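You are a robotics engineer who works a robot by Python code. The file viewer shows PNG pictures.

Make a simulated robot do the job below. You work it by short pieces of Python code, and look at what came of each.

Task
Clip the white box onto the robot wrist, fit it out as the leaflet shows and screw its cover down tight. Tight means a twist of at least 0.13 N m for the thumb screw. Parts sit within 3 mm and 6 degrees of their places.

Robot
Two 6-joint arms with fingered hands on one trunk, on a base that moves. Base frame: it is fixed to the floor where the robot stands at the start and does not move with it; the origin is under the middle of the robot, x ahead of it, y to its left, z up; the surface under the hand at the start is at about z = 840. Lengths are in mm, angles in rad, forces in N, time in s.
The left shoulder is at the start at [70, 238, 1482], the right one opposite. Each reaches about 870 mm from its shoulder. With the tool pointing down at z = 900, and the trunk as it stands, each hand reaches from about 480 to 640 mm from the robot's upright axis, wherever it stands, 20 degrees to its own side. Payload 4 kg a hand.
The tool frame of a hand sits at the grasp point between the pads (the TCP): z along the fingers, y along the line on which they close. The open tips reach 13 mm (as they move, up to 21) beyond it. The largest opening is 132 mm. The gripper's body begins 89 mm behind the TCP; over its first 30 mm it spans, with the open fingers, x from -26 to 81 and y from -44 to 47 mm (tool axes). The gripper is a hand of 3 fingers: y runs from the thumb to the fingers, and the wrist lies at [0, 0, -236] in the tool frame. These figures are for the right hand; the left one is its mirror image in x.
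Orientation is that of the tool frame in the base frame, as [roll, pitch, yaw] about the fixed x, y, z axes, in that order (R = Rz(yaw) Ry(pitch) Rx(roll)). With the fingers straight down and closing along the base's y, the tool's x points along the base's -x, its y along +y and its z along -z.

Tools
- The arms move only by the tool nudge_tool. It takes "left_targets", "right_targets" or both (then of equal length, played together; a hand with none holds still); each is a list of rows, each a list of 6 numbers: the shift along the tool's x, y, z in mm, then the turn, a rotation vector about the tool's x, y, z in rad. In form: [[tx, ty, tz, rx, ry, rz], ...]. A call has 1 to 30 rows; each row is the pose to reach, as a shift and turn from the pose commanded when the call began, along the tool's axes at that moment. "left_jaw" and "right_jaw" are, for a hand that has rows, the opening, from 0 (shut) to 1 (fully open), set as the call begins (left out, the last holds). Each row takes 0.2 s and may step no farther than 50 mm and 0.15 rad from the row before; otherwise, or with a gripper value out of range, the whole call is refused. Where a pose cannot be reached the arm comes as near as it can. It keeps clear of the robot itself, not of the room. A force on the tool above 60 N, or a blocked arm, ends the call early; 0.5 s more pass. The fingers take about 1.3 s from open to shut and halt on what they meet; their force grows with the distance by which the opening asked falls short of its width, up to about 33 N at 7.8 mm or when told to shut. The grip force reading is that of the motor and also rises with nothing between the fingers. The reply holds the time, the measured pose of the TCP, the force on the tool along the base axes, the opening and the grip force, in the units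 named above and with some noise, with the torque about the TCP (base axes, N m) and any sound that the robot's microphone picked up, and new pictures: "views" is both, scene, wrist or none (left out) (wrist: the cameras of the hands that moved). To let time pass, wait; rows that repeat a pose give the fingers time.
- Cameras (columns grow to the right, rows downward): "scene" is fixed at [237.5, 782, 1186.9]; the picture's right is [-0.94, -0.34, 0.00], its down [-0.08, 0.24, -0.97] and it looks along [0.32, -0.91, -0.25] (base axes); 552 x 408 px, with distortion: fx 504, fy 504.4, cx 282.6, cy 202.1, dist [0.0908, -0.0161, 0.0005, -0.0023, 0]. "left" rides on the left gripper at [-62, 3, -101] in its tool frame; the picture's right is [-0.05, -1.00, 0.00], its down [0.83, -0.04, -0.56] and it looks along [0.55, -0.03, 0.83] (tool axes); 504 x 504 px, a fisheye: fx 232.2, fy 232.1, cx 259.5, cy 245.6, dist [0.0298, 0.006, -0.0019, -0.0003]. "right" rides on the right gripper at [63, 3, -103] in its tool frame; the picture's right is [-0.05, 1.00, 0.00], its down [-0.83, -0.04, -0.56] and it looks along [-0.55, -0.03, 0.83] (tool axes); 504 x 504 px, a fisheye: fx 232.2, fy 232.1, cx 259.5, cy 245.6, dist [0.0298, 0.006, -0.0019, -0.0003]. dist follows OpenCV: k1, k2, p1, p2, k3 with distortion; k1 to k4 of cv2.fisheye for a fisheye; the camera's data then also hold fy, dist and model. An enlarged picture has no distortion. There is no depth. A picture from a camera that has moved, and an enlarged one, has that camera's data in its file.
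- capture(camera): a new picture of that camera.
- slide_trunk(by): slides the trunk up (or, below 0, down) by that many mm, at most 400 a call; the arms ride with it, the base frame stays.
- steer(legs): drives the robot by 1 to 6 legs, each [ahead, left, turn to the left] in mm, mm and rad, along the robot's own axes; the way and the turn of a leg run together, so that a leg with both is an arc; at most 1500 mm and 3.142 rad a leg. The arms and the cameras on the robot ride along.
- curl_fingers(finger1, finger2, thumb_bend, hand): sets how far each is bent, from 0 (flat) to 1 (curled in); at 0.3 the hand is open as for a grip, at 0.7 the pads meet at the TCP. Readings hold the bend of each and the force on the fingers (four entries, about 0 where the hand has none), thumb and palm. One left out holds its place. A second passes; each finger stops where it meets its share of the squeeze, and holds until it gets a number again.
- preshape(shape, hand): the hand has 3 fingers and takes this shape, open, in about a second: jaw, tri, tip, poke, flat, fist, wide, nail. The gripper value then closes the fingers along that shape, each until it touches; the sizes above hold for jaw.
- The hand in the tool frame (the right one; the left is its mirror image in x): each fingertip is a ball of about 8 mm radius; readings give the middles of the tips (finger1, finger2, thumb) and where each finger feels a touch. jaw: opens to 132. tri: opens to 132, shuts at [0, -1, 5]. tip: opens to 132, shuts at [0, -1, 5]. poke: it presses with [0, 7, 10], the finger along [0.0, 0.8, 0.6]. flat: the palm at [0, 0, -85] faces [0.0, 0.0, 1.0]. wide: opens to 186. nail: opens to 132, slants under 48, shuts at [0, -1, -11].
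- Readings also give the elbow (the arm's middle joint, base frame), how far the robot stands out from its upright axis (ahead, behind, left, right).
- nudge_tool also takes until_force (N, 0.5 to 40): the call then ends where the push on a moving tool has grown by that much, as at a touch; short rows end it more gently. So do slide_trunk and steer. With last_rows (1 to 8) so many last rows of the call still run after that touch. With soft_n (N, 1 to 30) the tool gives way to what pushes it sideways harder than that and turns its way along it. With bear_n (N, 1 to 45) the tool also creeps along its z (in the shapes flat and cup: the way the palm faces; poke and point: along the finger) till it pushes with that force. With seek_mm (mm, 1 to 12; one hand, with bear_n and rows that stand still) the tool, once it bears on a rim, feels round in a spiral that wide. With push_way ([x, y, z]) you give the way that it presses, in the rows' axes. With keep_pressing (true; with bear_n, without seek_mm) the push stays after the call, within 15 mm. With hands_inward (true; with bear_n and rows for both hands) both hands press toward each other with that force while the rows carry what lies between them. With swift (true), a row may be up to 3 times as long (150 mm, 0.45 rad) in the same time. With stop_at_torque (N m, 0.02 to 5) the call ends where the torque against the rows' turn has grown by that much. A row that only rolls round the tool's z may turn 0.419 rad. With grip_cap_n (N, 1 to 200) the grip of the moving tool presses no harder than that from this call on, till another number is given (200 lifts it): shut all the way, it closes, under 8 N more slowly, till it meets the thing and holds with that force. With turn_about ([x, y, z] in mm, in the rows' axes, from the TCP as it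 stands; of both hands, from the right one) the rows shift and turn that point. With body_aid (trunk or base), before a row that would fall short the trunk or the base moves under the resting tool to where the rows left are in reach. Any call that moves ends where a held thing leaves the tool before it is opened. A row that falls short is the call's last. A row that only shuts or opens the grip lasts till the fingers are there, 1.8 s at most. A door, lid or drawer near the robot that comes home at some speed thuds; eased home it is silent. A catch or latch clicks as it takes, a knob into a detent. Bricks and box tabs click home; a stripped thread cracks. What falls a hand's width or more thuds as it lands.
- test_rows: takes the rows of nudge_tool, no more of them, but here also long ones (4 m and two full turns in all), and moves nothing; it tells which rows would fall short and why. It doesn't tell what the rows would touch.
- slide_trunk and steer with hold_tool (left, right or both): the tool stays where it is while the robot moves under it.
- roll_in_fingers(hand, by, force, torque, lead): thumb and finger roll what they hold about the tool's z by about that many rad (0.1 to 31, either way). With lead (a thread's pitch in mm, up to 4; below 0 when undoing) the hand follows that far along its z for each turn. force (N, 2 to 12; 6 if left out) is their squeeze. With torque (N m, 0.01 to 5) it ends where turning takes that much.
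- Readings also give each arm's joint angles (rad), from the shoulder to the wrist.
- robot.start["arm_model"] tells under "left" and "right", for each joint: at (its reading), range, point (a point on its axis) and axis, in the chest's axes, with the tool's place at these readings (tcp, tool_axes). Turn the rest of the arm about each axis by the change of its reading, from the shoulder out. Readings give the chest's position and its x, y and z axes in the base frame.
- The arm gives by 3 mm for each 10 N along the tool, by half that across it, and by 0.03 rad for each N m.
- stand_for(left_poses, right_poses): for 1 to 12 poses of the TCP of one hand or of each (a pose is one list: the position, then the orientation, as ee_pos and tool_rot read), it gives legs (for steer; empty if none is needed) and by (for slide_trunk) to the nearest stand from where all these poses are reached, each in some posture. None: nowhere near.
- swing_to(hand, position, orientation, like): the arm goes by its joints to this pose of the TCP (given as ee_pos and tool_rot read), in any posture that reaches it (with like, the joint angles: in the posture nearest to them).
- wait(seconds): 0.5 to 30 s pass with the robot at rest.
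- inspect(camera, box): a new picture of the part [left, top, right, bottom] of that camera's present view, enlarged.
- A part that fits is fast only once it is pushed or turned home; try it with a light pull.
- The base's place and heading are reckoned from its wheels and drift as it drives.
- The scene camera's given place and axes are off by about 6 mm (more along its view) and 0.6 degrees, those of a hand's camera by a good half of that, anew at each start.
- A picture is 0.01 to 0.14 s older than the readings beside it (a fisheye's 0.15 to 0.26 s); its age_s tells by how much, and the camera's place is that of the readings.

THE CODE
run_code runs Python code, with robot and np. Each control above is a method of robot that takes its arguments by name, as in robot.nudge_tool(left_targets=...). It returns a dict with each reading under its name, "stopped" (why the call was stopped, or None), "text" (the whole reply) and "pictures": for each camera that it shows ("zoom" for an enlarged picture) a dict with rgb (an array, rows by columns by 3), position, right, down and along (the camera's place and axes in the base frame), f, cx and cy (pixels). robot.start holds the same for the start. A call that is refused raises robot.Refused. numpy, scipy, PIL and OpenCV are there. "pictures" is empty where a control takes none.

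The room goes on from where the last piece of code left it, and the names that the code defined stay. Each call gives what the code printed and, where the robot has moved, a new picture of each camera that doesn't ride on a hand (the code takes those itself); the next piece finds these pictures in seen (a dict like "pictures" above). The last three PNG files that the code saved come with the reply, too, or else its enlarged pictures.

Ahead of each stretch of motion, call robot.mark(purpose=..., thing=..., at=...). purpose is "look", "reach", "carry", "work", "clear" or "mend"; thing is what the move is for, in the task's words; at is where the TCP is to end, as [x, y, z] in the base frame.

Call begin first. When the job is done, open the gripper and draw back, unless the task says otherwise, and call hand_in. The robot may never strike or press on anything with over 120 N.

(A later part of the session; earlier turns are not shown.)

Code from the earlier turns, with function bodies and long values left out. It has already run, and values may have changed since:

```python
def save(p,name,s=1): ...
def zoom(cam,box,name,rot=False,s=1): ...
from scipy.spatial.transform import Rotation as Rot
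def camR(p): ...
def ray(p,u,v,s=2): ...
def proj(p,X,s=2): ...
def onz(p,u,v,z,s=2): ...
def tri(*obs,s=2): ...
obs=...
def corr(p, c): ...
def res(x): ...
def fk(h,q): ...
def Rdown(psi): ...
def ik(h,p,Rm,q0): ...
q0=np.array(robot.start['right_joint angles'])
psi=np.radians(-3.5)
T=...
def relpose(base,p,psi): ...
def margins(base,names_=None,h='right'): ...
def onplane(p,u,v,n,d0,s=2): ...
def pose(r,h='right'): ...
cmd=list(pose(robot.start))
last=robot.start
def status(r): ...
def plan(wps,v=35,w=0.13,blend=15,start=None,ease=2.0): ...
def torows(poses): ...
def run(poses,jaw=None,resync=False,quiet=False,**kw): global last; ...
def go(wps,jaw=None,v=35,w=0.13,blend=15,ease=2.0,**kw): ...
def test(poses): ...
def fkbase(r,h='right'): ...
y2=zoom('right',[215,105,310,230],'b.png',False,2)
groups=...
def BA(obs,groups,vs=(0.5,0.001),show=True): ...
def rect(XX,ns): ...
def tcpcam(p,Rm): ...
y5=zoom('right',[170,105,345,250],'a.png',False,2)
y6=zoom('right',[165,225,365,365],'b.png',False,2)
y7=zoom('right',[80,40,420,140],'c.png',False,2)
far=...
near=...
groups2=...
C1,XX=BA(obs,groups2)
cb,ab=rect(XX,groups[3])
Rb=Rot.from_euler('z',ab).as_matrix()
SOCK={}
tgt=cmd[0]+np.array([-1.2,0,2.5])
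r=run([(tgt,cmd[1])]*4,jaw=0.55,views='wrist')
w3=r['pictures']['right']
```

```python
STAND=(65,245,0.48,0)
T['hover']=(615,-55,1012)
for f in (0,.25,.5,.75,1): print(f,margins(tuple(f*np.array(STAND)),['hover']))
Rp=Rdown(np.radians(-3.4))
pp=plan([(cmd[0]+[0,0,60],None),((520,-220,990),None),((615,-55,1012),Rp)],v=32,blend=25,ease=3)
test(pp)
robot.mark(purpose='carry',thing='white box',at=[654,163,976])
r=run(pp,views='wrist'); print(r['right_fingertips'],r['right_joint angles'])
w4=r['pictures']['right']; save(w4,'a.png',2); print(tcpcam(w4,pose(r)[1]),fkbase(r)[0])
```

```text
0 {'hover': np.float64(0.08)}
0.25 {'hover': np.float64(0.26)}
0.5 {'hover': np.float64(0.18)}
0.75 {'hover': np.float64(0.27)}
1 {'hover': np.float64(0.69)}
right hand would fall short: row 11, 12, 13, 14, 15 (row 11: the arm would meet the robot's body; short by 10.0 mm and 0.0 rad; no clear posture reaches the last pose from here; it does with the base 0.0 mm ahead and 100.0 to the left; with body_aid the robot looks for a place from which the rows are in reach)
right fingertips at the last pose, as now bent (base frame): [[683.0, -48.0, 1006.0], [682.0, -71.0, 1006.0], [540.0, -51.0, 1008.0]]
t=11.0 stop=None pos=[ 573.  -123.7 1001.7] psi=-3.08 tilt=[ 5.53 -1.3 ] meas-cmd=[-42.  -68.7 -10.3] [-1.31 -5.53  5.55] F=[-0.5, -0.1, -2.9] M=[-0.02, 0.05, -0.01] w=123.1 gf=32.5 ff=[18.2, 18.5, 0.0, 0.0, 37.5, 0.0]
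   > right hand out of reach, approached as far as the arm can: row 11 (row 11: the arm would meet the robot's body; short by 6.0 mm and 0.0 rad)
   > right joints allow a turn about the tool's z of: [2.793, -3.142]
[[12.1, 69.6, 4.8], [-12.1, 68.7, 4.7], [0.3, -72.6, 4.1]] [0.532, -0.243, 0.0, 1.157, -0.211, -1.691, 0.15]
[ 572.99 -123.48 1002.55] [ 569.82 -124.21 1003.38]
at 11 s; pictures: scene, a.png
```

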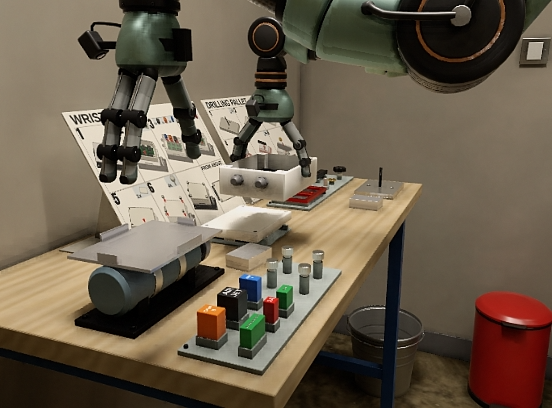

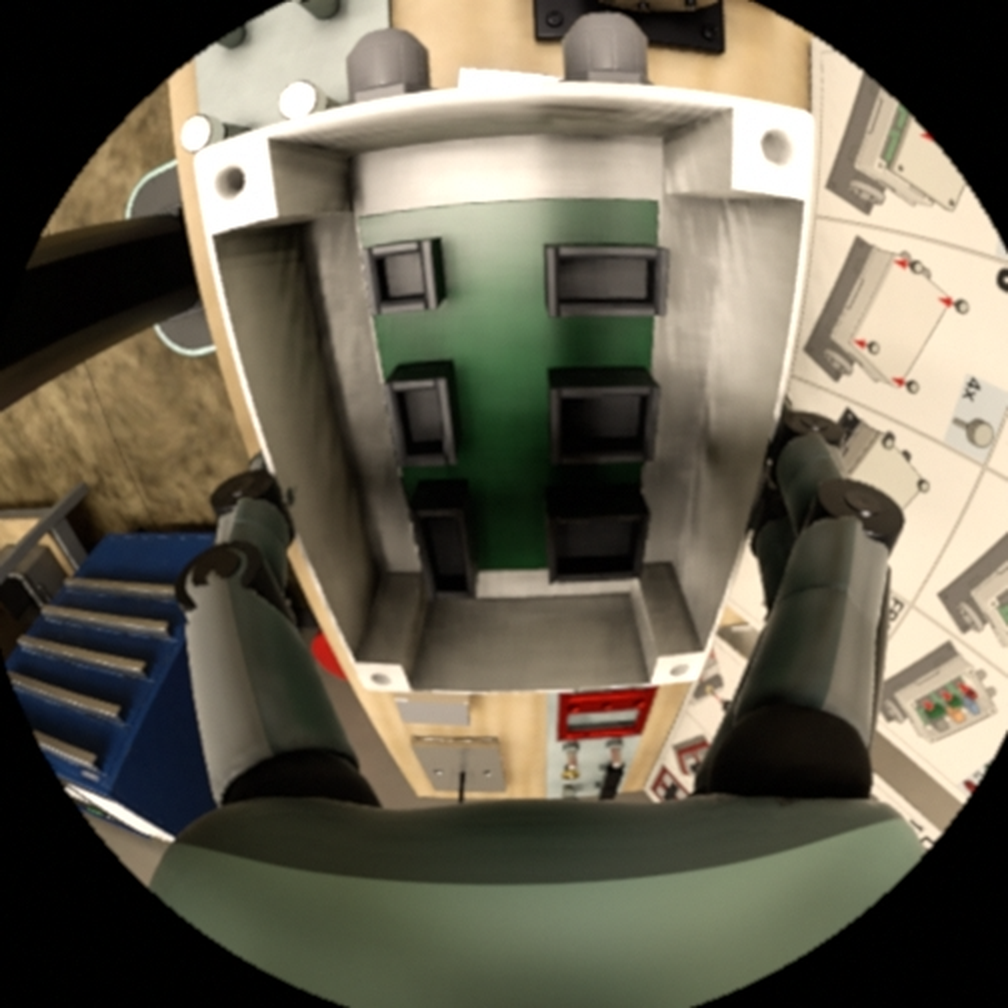

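```python
cmd[0],cmd[1]=pose(last)
def reach_from(stand,p,ps):
    bx,by,th,dz=stand; Rz=Rot.from_euler('z',th).as_matrix()
    pp=Rz.T@(np.array(p,float)-[bx,by,dz]); 
    t=robot.test_rows(right_targets=torows([(pp,Rdown(ps-th))]))['text'].split('\n')[0]
    return 'ok' if t.startswith('every') else t[24:110]
T['mid']=(560,220,1010); T['hNL']=(604,244,1035); T['g7hi']=(455,256,930)
for st in [(65,245,0.48,0),(60,300,0.48,0),(60,270,0.55,0)]:
    print(st)
    for n,p in T.items():
        pc,Rm=relpose(st,p,psi); q,e=ik('right',pc,Rm,q0)
        print('  ',n,q,round(e),reach_from(st,p,psi))
```

```text
(65, 245, 0.48, 0)
   plate [ 0.21  0.29  0.    1.46  0.28 -1.68  0.51] 0 ok
   plateHi [ 0.24  0.34  0.    1.65  0.35 -1.89  0.57] 0 ok
   orange [-0.07 -0.12  0.    1.58 -0.12 -1.52  0.54] 0 ort: row 1 (row 1: the arm would meet the robot's body; short by 222.0 mm and 0.471 ra
   orangeHi [-0.04 -0.12  0.    1.82 -0.12 -1.78  0.51] 0 ort: row 1 (row 1: the arm would meet the robot's body; short by 188.0 mm and 0.489 ra
   g7 [-0.21 -0.22  0.    1.69 -0.22 -1.47  0.52] 0 ort: row 1 (row 1: the arm would meet the robot's body; short by 259.0 mm and 0.471 ra
   g7hi [-0.23 -0.27  0.    1.88 -0.26 -1.64  0.46] 0 ort: row 1 (row 1: the arm would meet the robot's body; short by 236.0 mm and 0.471 ra
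   mid [ 0.05  0.05  0.    1.88  0.06 -1.93  0.56] 0 ort: row 1 (row 1: the arm would meet the robot's body; short by 184.0 mm and 0.471 ra
   sc4 [-0.65  0.61  0.    1.92  0.5  -1.22  0.75] 0 ort: row 1 (row 1: the arm would meet the robot's body; short by 440.0 mm and 0.489 ra
   sc4hi [-0.75  0.85  0.    2.11  0.62 -1.23  0.97] 0 ort: row 1 (row 1: the arm would meet the robot's body; short by 430.0 mm and 0.489 ra
   sc3 [-0.52  0.35  0.    1.92  0.31 -1.39  0.66] 0 ort: row 1 (row 1: the arm would meet the robot's body; short by 387.0 mm and 0.471 ra
   cover [ 0.02  0.81  0.    0.79  0.97 -1.08 -0.08] 0 ok
   coverHi [-0.21  1.01  0.    1.12  1.14 -1.15  0.13] 0 ok
   hFL [ 0.52  0.15  0.    1.19  0.13 -1.72  0.48] 0 ok
   hFLhi [ 0.53  0.16  0.    1.29  0.14 -1.83  0.5 ] 0 ok
   hNR [-0.07  0.69  0.    1.94  0.71 -1.78  0.78] 0 ok
   hNL [ 0.23  0.04  0.    1.75  0.04 -1.97  0.55] 0 ok
   hFR [ 0.27  0.54  0.    1.4   0.52 -1.69  0.45] 0 ok
   hover [-0.42  1.24  0.    1.73  1.17 -1.21  0.7 ] 0 ok
(60, 300, 0.48, 0)
   plate [ 0.15  0.44  0.    1.48  0.43 -1.64  0.5 ] 0 ok
   plateHi [ 0.17  0.52  0.    1.66  0.53 -1.83  0.59] 0 ok
   orange [-0.13  0.03  0.    1.65  0.03 -1.53  0.54] 0 ort: row 1 (row 1: the arm would meet the robot's body; short by 256.0 mm and 0.471 ra
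   orangeHi [-0.11  0.08  0.    1.89  0.08 -1.78  0.57] 0 ort: row 1 (row 1: the arm would meet the robot's body; short by 228.0 mm and 0.471 ra
   g7 [-0.28 -0.07  0.    1.76 -0.06 -1.49  0.53] 0 ort: row 1 (row 1: the arm would meet the robot's body; short by 289.0 mm and 0.471 ra
   g7hi [-0.29 -0.07  0.    1.95 -0.07 -1.67  0.52] 0 ort: row 1 (row 1: the arm would meet the robot's body; short by 269.0 mm and 0.471 ra
   mid [-0.02  0.28  0.    1.93  0.29 -1.9   0.64] 0 ok
   sc4 [-0.76  0.82  0.    1.86  0.67 -1.03  0.79] 0 ort: row 1 (row 1: the arm would meet the robot's body; short by 483.0 mm and 0.471 ra
   sc4hi [-0.98  1.24  0.    2.06  0.77 -0.87  1.16] 0 ort: row 1 (row 1: the arm would meet the robot's body; short by 474.0 mm and 0.471 ra
   sc3 [-0.61  0.57  0.    1.9   0.49 -1.26  0.73] 0 ort: row 1 (row 1: the arm would meet the robot's body; short by 428.0 mm and 0.489 ra
   cover [ 0.33  0.82  0.    0.26  0.96 -1.   -0.45] 0 ok
   coverHi [-0.12  1.02  0.    0.89  1.2  -1.14 -0.09] 0 ok
   hFL [ 0.46  0.27  0.    1.26  0.25 -1.72  0.46] 0 ok
   hFLhi [ 0.47  0.29  0.    1.35  0.27 -1.84  0.48] 0 ok
   hNR [-0.22  0.98  0.    1.91  0.95 -1.56  0.82] 0 ok
   hNL [ 0.16  0.23  0.    1.81  0.25 -1.96  0.6 ] 0 ok
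   hFR [ 0.22  0.67  0.    1.36  0.66 -1.63  0.41] 0 ok
   hover [-0.74  1.57  0.    1.62  1.52 -0.84  0.61] 2 ok
(60, 270, 0.55, 0)
   plate [ 0.1   0.47  0.    1.52  0.47 -1.63  0.59] 0 ok
   plateHi [ 0.12  0.57  0.    1.7   0.58 -1.81  0.69] 0 ok
   orange [-0.14  0.03  0.    1.66  0.03 -1.53  0.61] 0 ort: row 1 (row 1: the arm would meet the robot's body; short by 258.0 mm and 0.541 ra
   orangeHi [-0.12  0.08  0.    1.9   0.08 -1.78  0.64] 0 ort: row 1 (row 1: the arm would meet the robot's body; short by 231.0 mm and 0.559 ra
   g7 [-0.28 -0.08  0.    1.76 -0.07 -1.49  0.6 ] 0 ort: row 1 (row 1: the arm would meet the robot's body; short by 289.0 mm and 0.559 ra
   g7hi [-0.29 -0.08  0.    1.96 -0.08 -1.67  0.58] 0 ort: row 1 (row 1: the arm would meet the robot's body; short by 268.0 mm and 0.559 ra
   mid [-0.04  0.29  0.    1.95  0.31 -1.9   0.72] 0 ok
   sc4 [-0.8   0.8   0.    1.9   0.62 -1.02  0.89] 0 ort: row 1 (row 1: the arm would meet the robot's body; short by 490.0 mm and 0.559 ra
   sc4hi [-1.02  1.22  0.    2.1   0.7  -0.87  1.28] 0 ort: row 1 (row 1: the arm would meet the robot's body; short by 479.0 mm and 0.559 ra
   sc3 [-0.64  0.55  0.    1.93  0.46 -1.25  0.81] 0 ort: row 1 (row 1: the arm would meet the robot's body; short by 432.0 mm and 0.541 ra
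   cover [-0.02  0.88  0.    0.64  1.13 -1.02 -0.2 ] 0 ok
   coverHi [-0.36  1.11  0.    1.03  1.36 -1.03  0.04] 0 ok
   hFL [ 0.42  0.31  0.    1.29  0.29 -1.73  0.53] 0 ok
   hFLhi [ 0.44  0.33  0.    1.39  0.31 -1.84  0.55] 0 ok
   hNR [-0.31  1.08  0.    1.96  1.   -1.46  0.95] 0 ok
   hNL [ 0.14  0.26  0.    1.83  0.28 -1.96  0.68] 0 ok
   hFR [ 0.13  0.73  0.    1.43  0.73 -1.6   0.52] 0 ok
   hover [-0.78  1.57  0.    1.63  1.51 -0.83  0.7 ] 18 ort: row 1 (row 1: the arm can't take that pose from this posture; short by 46.0 mm an
at 11 s; pictures: scene
```

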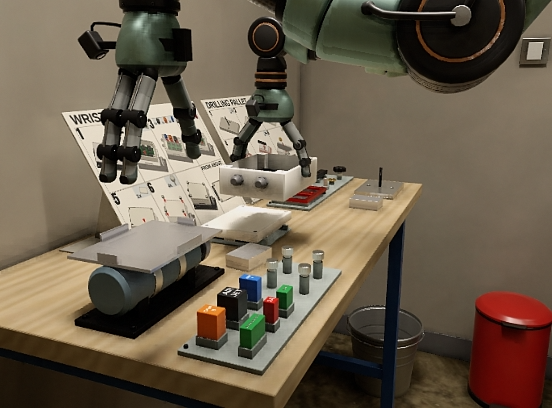

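```python
def reach_from(stand,p,ps):
    bx,by,th,dz=stand; Rz=Rot.from_euler('z',th).as_matrix()
    pp=Rz.T@(np.array(p,float)-[bx,by,dz]); 
    t=robot.test_rows(right_targets=torows([(np.array([573,-380,1000.]),cmd[1]),(np.array([500,-400,950.]),Rdown(ps-th)),(pp,Rdown(ps-th))]))['text'].split('\n')[0]
    return 'ok' if t.startswith('every') else t[28:120]
for st in [(65,245,0.48,0),(60,300,0.48,0),(40,300,0.4,0)]:
    print(st)
    for n,p in T.items():
        pc,Rm=relpose(st,p,psi); q,e=ik('right',pc,Rm,q0)
        print('  ',n,q,round(e),reach_from(st,p,psi))
```

```text
(65, 245, 0.48, 0)
   plate [ 0.21  0.29  0.    1.46  0.28 -1.68  0.51] 0 ok
   plateHi [ 0.24  0.34  0.    1.65  0.35 -1.89  0.57] 0 ok
   orange [-0.07 -0.12  0.    1.58 -0.12 -1.52  0.54] 0 ok
   orangeHi [-0.04 -0.12  0.    1.82 -0.12 -1.78  0.51] 0 ok
   g7 [-0.21 -0.22  0.    1.69 -0.22 -1.47  0.52] 0  row 3 (row 3: the arm would meet the robot's body; short by 20.0 mm and 0.0 rad; no clear p
   g7hi [-0.23 -0.27  0.    1.88 -0.26 -1.64  0.46] 0  row 3 (row 3: the arm would meet the robot's body; short by 27.0 mm and 0.0 rad; no clear p
   mid [ 0.05  0.05  0.    1.88  0.06 -1.93  0.56] 0 ok
   sc4 [-0.65  0.61  0.    1.92  0.5  -1.22  0.75] 0 ok
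   sc4hi [-0.75  0.85  0.    2.11  0.62 -1.23  0.97] 0 ok
   sc3 [-0.52  0.35  0.    1.92  0.31 -1.39  0.66] 0 ok
   cover [ 0.02  0.81  0.    0.79  0.97 -1.08 -0.08] 0 ok
   coverHi [-0.21  1.01  0.    1.12  1.14 -1.15  0.13] 0 ok
   hFL [ 0.52  0.15  0.    1.19  0.13 -1.72  0.48] 0 ok
   hFLhi [ 0.53  0.16  0.    1.29  0.14 -1.83  0.5 ] 0 ok
   hNR [-0.07  0.69  0.    1.94  0.71 -1.78  0.78] 0 ok
   hNL [ 0.23  0.04  0.    1.75  0.04 -1.97  0.55] 0 ok
   hFR [ 0.27  0.54  0.    1.4   0.52 -1.69  0.45] 0 ok
   hover [-0.42  1.24  0.    1.73  1.17 -1.21  0.7 ] 0 ok
(60, 300, 0.48, 0)
   plate [ 0.15  0.44  0.    1.48  0.43 -1.64  0.5 ] 0 ok
   plateHi [ 0.17  0.52  0.    1.66  0.53 -1.83  0.59] 0 ok
   orange [-0.13  0.03  0.    1.65  0.03 -1.53  0.54] 0 ok
   orangeHi [-0.11  0.08  0.    1.89  0.08 -1.78  0.57] 0 ok
   g7 [-0.28 -0.07  0.    1.76 -0.06 -1.49  0.53] 0 ok
   g7hi [-0.29 -0.07  0.    1.95 -0.07 -1.67  0.52] 0 ok
   mid [-0.02  0.28  0.    1.93  0.29 -1.9   0.64] 0 ok
   sc4 [-0.76  0.82  0.    1.86  0.67 -1.03  0.79] 0 ok
   sc4hi [-0.98  1.24  0.    2.06  0.77 -0.87  1.16] 0 ok
   sc3 [-0.61  0.57  0.    1.9   0.49 -1.26  0.73] 0 ok
   cover [ 0.33  0.82  0.    0.26  0.96 -1.   -0.45] 0 ok
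   coverHi [-0.12  1.02  0.    0.89  1.2  -1.14 -0.09] 0 ok
   hFL [ 0.46  0.27  0.    1.26  0.25 -1.72  0.46] 0 ok
   hFLhi [ 0.47  0.29  0.    1.35  0.27 -1.84  0.48] 0 ok
   hNR [-0.22  0.98  0.    1.91  0.95 -1.56  0.82] 0 ok
   hNL [ 0.16  0.23  0.    1.81  0.25 -1.96  0.6 ] 0 ok
   hFR [ 0.22  0.67  0.    1.36  0.66 -1.63  0.41] 0 ok
   hover [-0.74  1.57  0.    1.62  1.52 -0.84  0.61] 2 ok
(40, 300, 0.4, 0)
   plate [ 0.31  0.31  0.    1.31  0.29 -1.64  0.38] 0 ok
   plateHi [ 0.33  0.36  0.    1.51  0.35 -1.85  0.44] 0 ok
   orange [-0.02 -0.04  0.    1.54 -0.04 -1.52  0.46] 0 ok
   orangeHi [ 0.01 -0.01  0.    1.77 -0.02 -1.78  0.46] 0 ok
   g7 [-0.17 -0.12  0.    1.66 -0.12 -1.5   0.45] 0 ok
   g7hi [-0.18 -0.13  0.    1.85 -0.13 -1.68  0.42] 0 ok
   mid [ 0.11  0.14  0.    1.8   0.15 -1.91  0.49] 0 ok
   sc4 [-0.56  0.7   0.    1.8   0.63 -1.19  0.62] 0 ok
   sc4hi [-0.68  0.96  0.    1.99  0.77 -1.17  0.84] 0 ok
   sc3 [-0.44  0.47  0.    1.83  0.43 -1.37  0.58] 0 ok
   cover [ 0.52  0.75  0.    0.19  0.76 -0.99 -0.44] 14  row 3 (row 3: the arm is stretched; short by 29.0 mm and 0.0 rad; the last pose is in reach
   coverHi [ 0.24  0.87  0.    0.7   0.9  -1.24 -0.2 ] 0 ok
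   hFL [ 0.62  0.17  0.    1.03  0.13 -1.65  0.38] 0 ok
   hFLhi [ 0.62  0.18  0.    1.14  0.14 -1.77  0.39] 0 ok
   hNR [ 0.04  0.68  0.    1.79  0.7  -1.78  0.6 ] 0 ok
   hNL [ 0.29  0.11  0.    1.66  0.11 -1.95  0.47] 0 ok
   hFR [ 0.42  0.51  0.    1.18  0.46 -1.65  0.28] 0 ok
   hover [-0.13  1.02  0.    1.52  1.03 -1.42  0.41] 0 ok
at 11 s; pictures: scene
```

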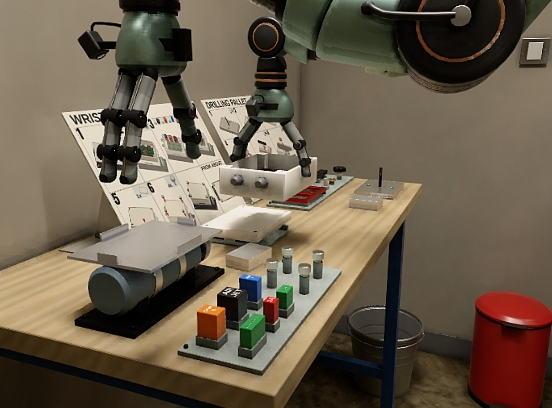

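```python
STAND=np.array([55,295,0.45,0])
for hp,b0 in [((573,-124,1002),np.zeros(4)),((625,-54,1002),np.array([52,70,0,0])),((640,-50,1002),np.array([67,74,0,0]))]:
    print(hp); q=np.array(last['right_joint angles'])
    for f in np.linspace(0,1,6):
        st=b0+(STAND-b0)*f; pc,Rm=relpose(st,hp,psi); q,e=ik('right',pc,Rm,q); print('  ',f.round(1),q,round(e),fk('right',q)[2].round(0))
print({k:last[k] for k in ['robot x, y, heading','trunk travel left (down, up)','chest position']})
```

```text
(573, -124, 1002)
   0.0 [ 0.53 -0.24  0.    1.15 -0.21 -1.7   0.16] 0 [ 250. -162. -252.]
   0.2 [ 0.41 -0.01  0.    1.38 -0.01 -1.79  0.15] 0 [ 220. -235. -282.]
   0.4 [ 0.27  0.28  0.    1.54  0.28 -1.81  0.23] 0 [ 177. -327. -288.]
   0.6 [ 0.07  0.63  0.    1.62  0.63 -1.69  0.36] 0 [ 115. -427. -255.]
   0.8 [-0.26  1.07  0.    1.65  1.05 -1.35  0.49] 0 [  54. -519. -157.]
   1.0 [-0.84  1.57  0.    1.51  1.65 -0.77  0.41] 20 [  86. -559.  -22.]
(625, -54, 1002)
   0.0 [ 0.53 -0.24  0.    1.15 -0.21 -1.7   0.16] 0 [ 250. -162. -252.]
   0.2 [ 0.45 -0.04  0.    1.32 -0.04 -1.77  0.16] 0 [ 231. -225. -275.]
   0.4 [ 0.35  0.2   0.    1.45  0.19 -1.8   0.22] 0 [ 202. -300. -284.]
   0.6 [ 0.22  0.47  0.    1.52  0.46 -1.75  0.31] 0 [ 158. -383. -272.]
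   0.8 [ 0.03  0.78  0.    1.56  0.78 -1.59  0.41] 0 [ 103. -463. -227.]
   1.0 [-0.29  1.14  0.    1.55  1.15 -1.27  0.49] 0 [  56. -529. -136.]
(640, -50, 1002)
   0.0 [ 0.53 -0.24  0.    1.15 -0.21 -1.7   0.16] 0 [ 250. -162. -252.]
   0.2 [ 0.46 -0.04  0.    1.31 -0.04 -1.77  0.16] 0 [ 234. -225. -273.]
   0.4 [ 0.37  0.19  0.    1.42  0.18 -1.79  0.21] 0 [ 208. -299. -282.]
   0.6 [ 0.25  0.45  0.    1.48  0.44 -1.75  0.29] 0 [ 168. -378. -271.]
   0.8 [ 0.08  0.74  0.    1.51  0.74 -1.61  0.38] 0 [ 116. -455. -232.]
   1.0 [-0.19  1.06  0.    1.49  1.08 -1.35  0.44] 0 [  66. -519. -158.]
{'robot x, y, heading': [0.7, -2.5, -0.001], 'trunk travel left (down, up)': [-927.0, 13.0], 'chest position': [4.3, -0.5, 1480.8]}
at 11 s; pictures: none, as the robot has not moved
```

```python
def arc(dx,dy,th):
    V=np.array([[np.sin(th),-(1-np.cos(th))],[1-np.cos(th),np.sin(th)]])/th; return np.linalg.solve(V,[dx,dy])
a,l=arc(0,227,0.45); print(a,l)
robot.mark(purpose='carry',thing='white box',at=[654,163,976])
r=robot.steer(legs=[[float(a),float(l),0.45]],hold_tool='right'); last=r; status(r)
print({k:r[k] for k in ['robot x, y, heading','trunk travel left (down, up)','chest position','right_joint angles','left_ee_pos','left_elbow']})
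```

```text
51.07500000000001 223.15638399028012
t=16.4 stop=None pos=[ 574.9 -127.4 1000.4] psi=-3.25 tilt=[-0.31  5.03] meas-cmd=[ 1.9 -3.7 -1.3] [ 6.33  5.84 -2.99] F=[-0.7, 0.5, -2.9] M=[0.02, 0.03, 0.0] w=123.1 gf=33.0 ff=[18.9, 19.2, 0.1, 0.0, 38.5, 0.0]
{'robot x, y, heading': [0.5, 225.6, 0.443], 'trunk travel left (down, up)': [-927.0, 13.0], 'chest position': [4.9, 225.1, 1480.7], 'right_joint angles': [-0.264, 1.121, 0.0, 1.527, 1.136, -1.285, 0.463], 'left_ee_pos': [365.8, 728.8, 1088.4], 'left_elbow': [95.9, 595.9, 1217.2]}
at 16 s; pictures: scene
```

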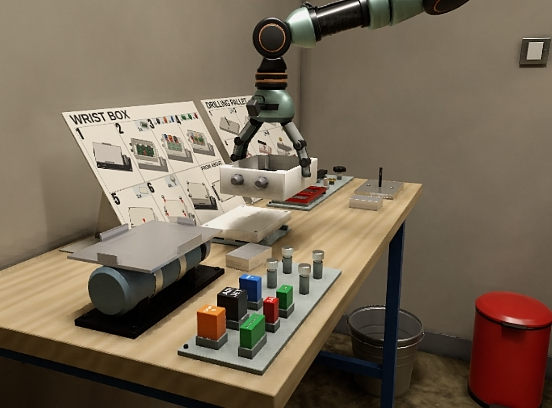

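```python
th=r['robot x, y, heading'][2]; d=Rot.from_euler('z',-th).as_matrix()@np.array([55,71,0])
r=robot.steer(legs=[[float(d[0]),float(d[1]),0.0]]); last=r; cmd[0],cmd[1]=pose(r); status(r)
print({k:r[k] for k in ['robot x, y, heading','trunk travel left (down, up)','chest position','right_joint angles','left_ee_pos','left_elbow']})
w5=robot.capture(camera='right')['pictures']['right']; save(w5,'a.png',2); print(tcpcam(w5,pose(r)[1]),fkbase(r)[0])
_=zoom('scene',[60,105,240,215],'b.png',False,2)
y9=zoom('right',[200,0,380,70],'c.png',False,2)
```

```text
t=18.1 stop=None pos=[631.3 -52.5 999.7] psi=-3.20 tilt=[-2.48  2.14] meas-cmd=[0. 0. 0.] [0. 0. 0.] F=[0.3, -0.2, -3.1] M=[-0.02, 0.04, 0.0] w=123.1 gf=32.5 ff=[19.2, 18.9, 0.0, 0.1, 38.4, 0.0]
{'robot x, y, heading': [53.8, 295.3, 0.447], 'trunk travel left (down, up)': [-927.0, 13.0], 'chest position': [63.5, 301.8, 1480.8], 'right_joint angles': [-0.264, 1.121, 0.0, 1.527, 1.136, -1.285, 0.463], 'left_ee_pos': [422.0, 803.8, 1086.5], 'left_elbow': [149.9, 664.5, 1218.7]}
[ 631.04  -51.41 1001.18] [ 628.61  -53.85 1001.22]
at 18 s; pictures: scene, a.png, b.png, c.png
```

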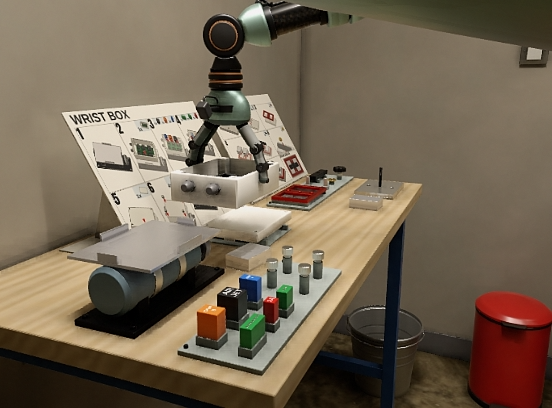

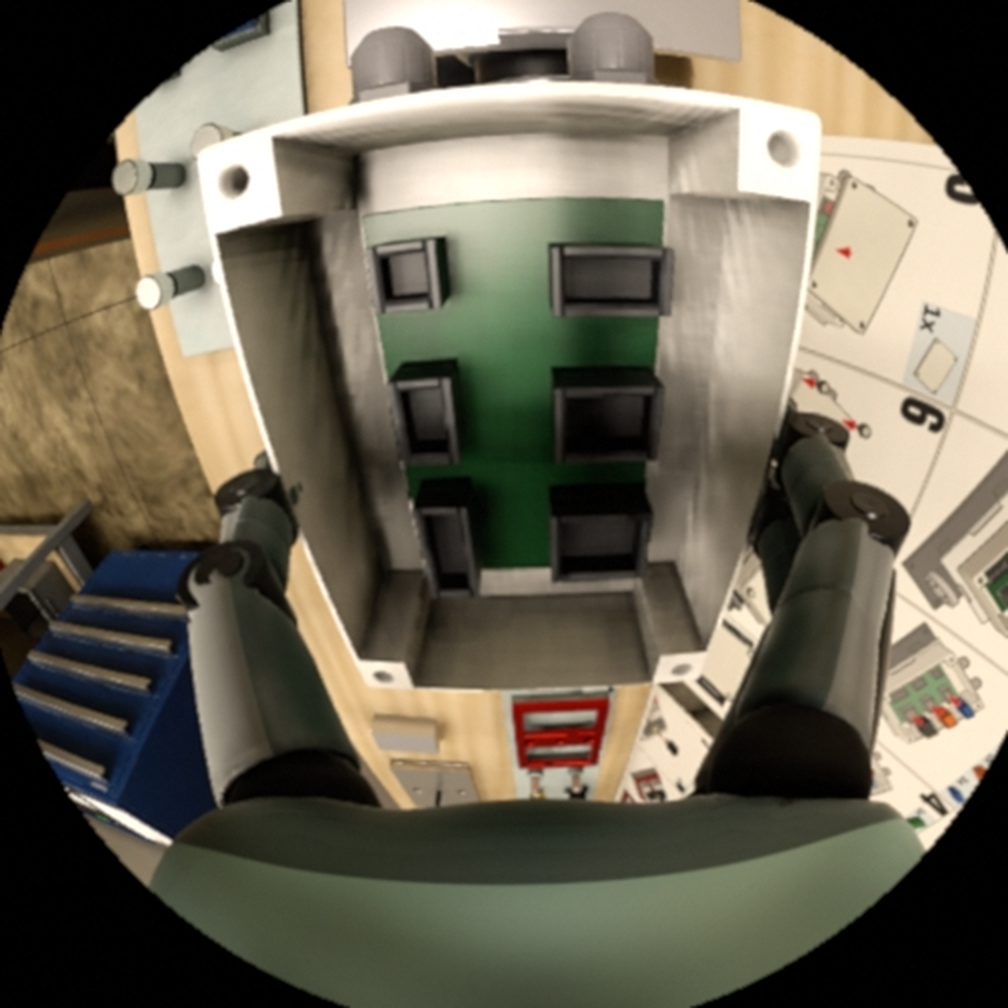

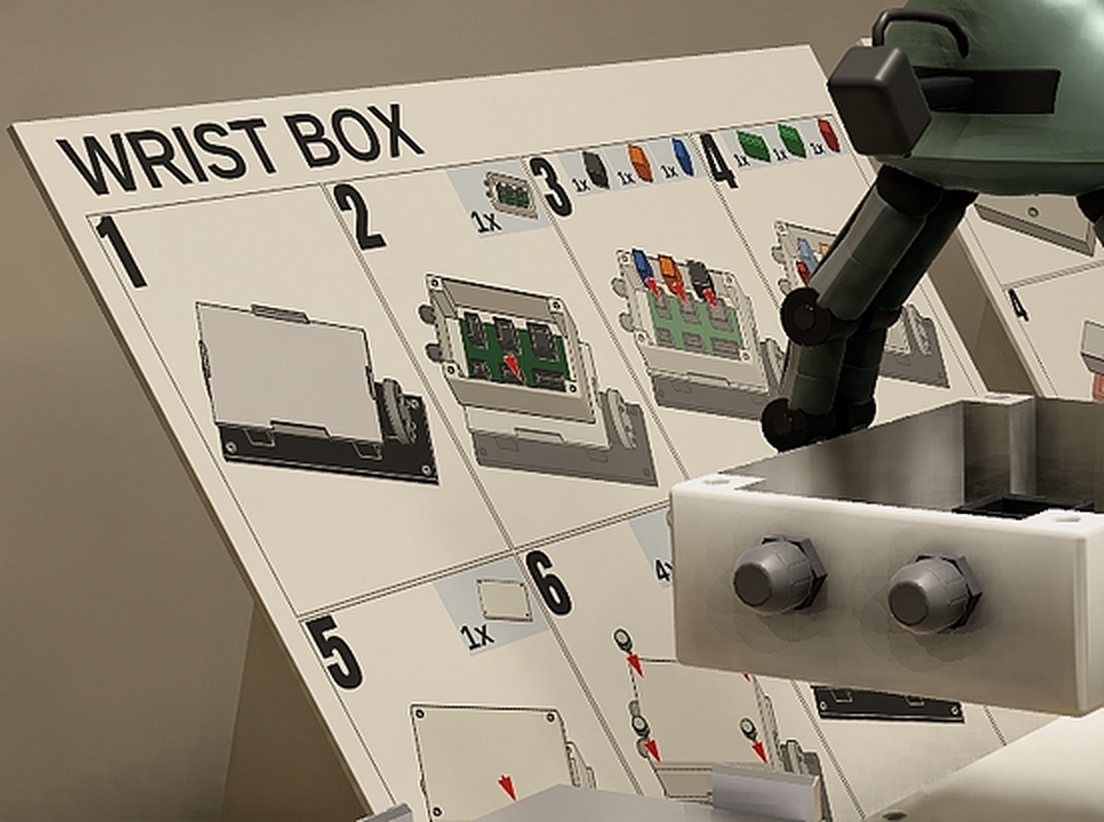

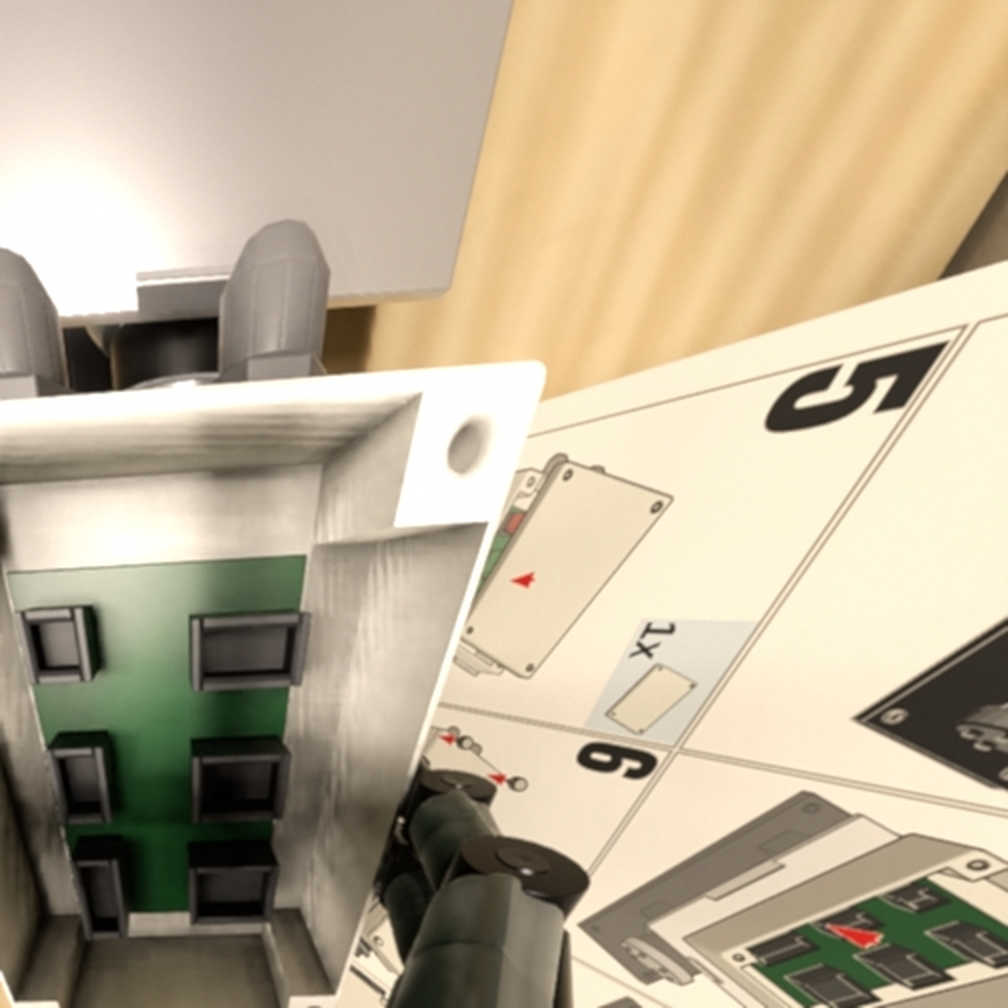

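```python
print(r['right_fingertips'],r['right_bend'])
y10=zoom('right',[150,10,215,60],'a.png',False,2)
y11=zoom('right',[340,15,410,90],'b.png',False,2)
y12=zoom('right',[55,60,135,165],'c.png',False,2)
```

```text
[[12.4, 70.8, 4.1], [-11.6, 69.8, 3.8], [0.2, -71.9, 4.4]] [0.32, 0.32, 0.32]
at 18 s; pictures: a.png, b.png, c.png
```

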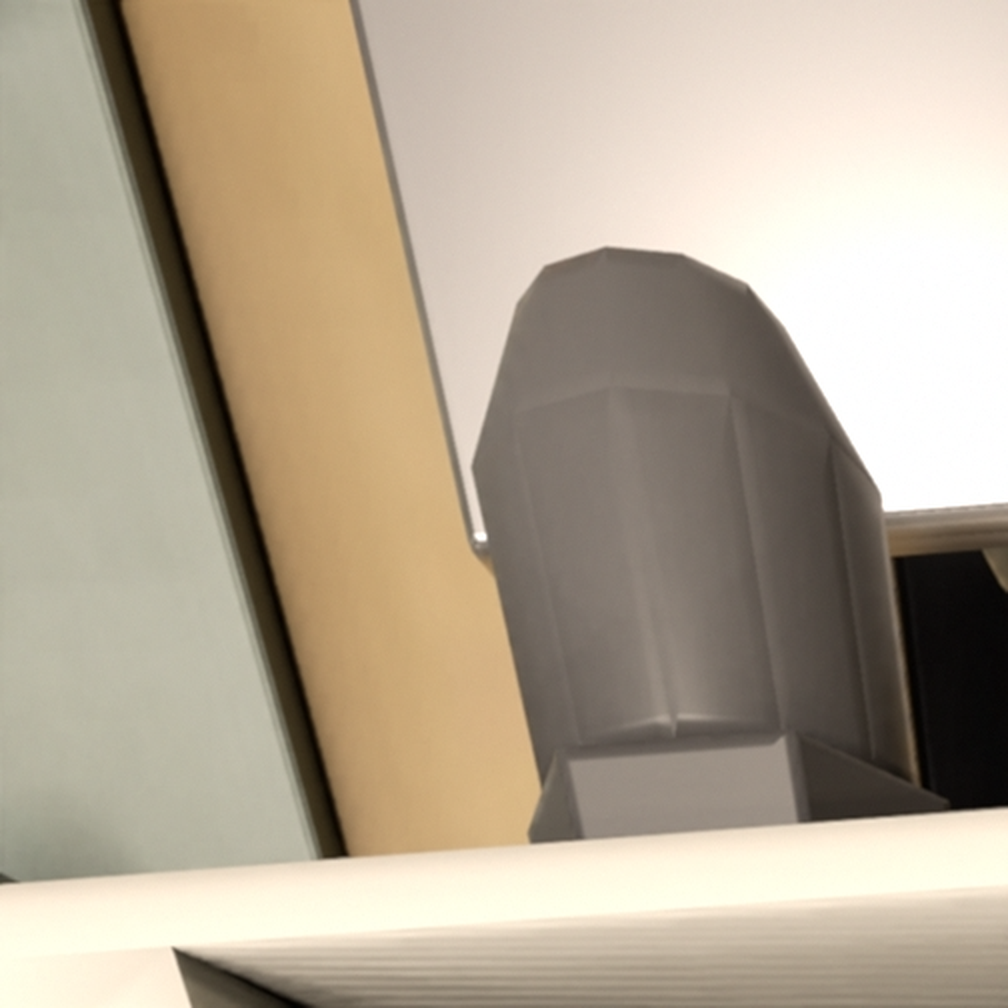

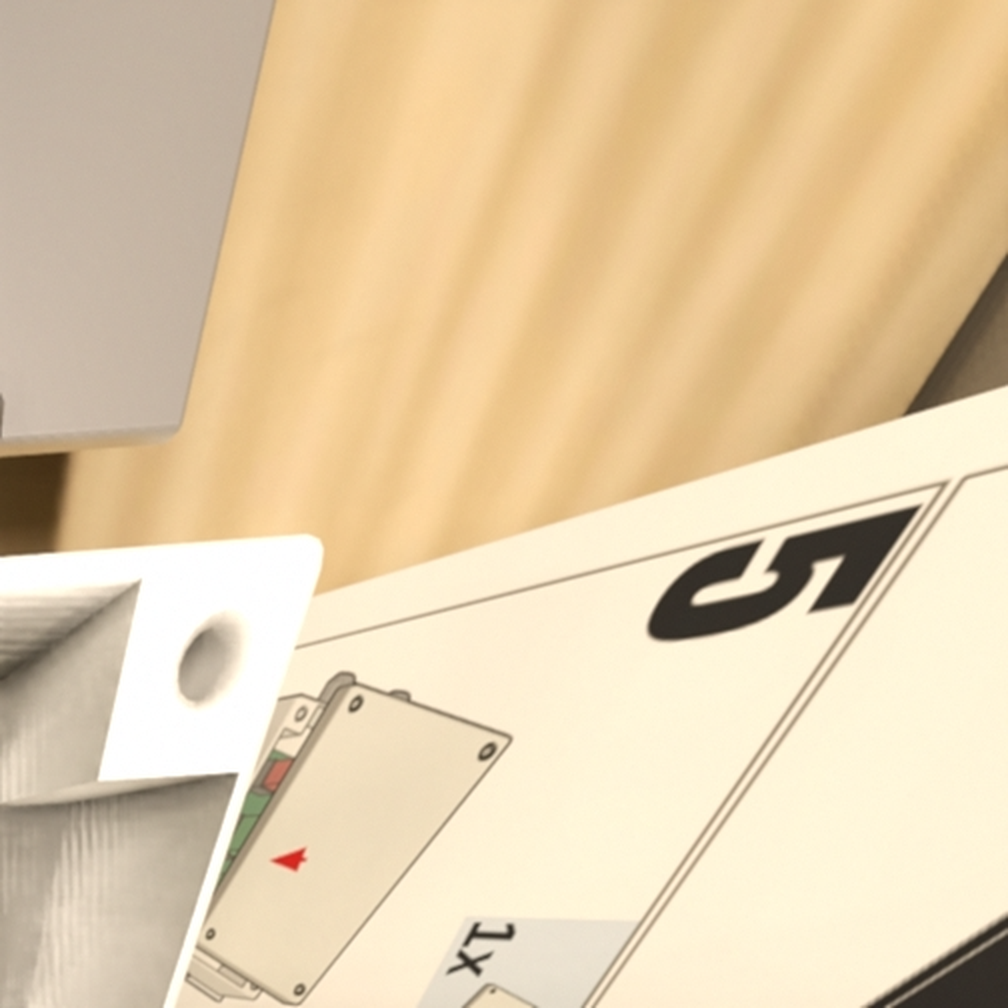

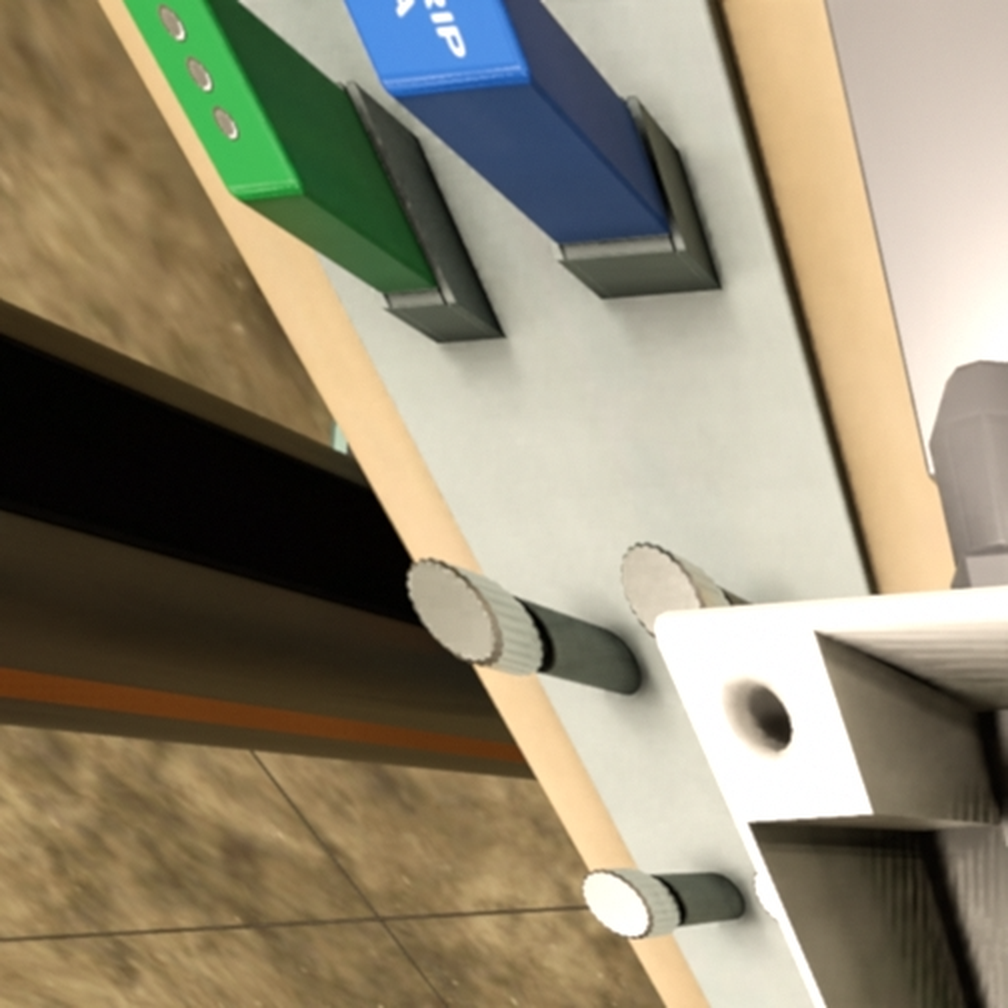

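```python
y13=zoom('right',[175,290,360,360],'a.png',False,2)
s4=zoom('scene',[62,212,152,280],'b.png',False,2)
s5=zoom('scene',[135,205,227,280],'c.png',False,2)
```

```text
at 18 s; pictures: a.png, b.png, c.png
```

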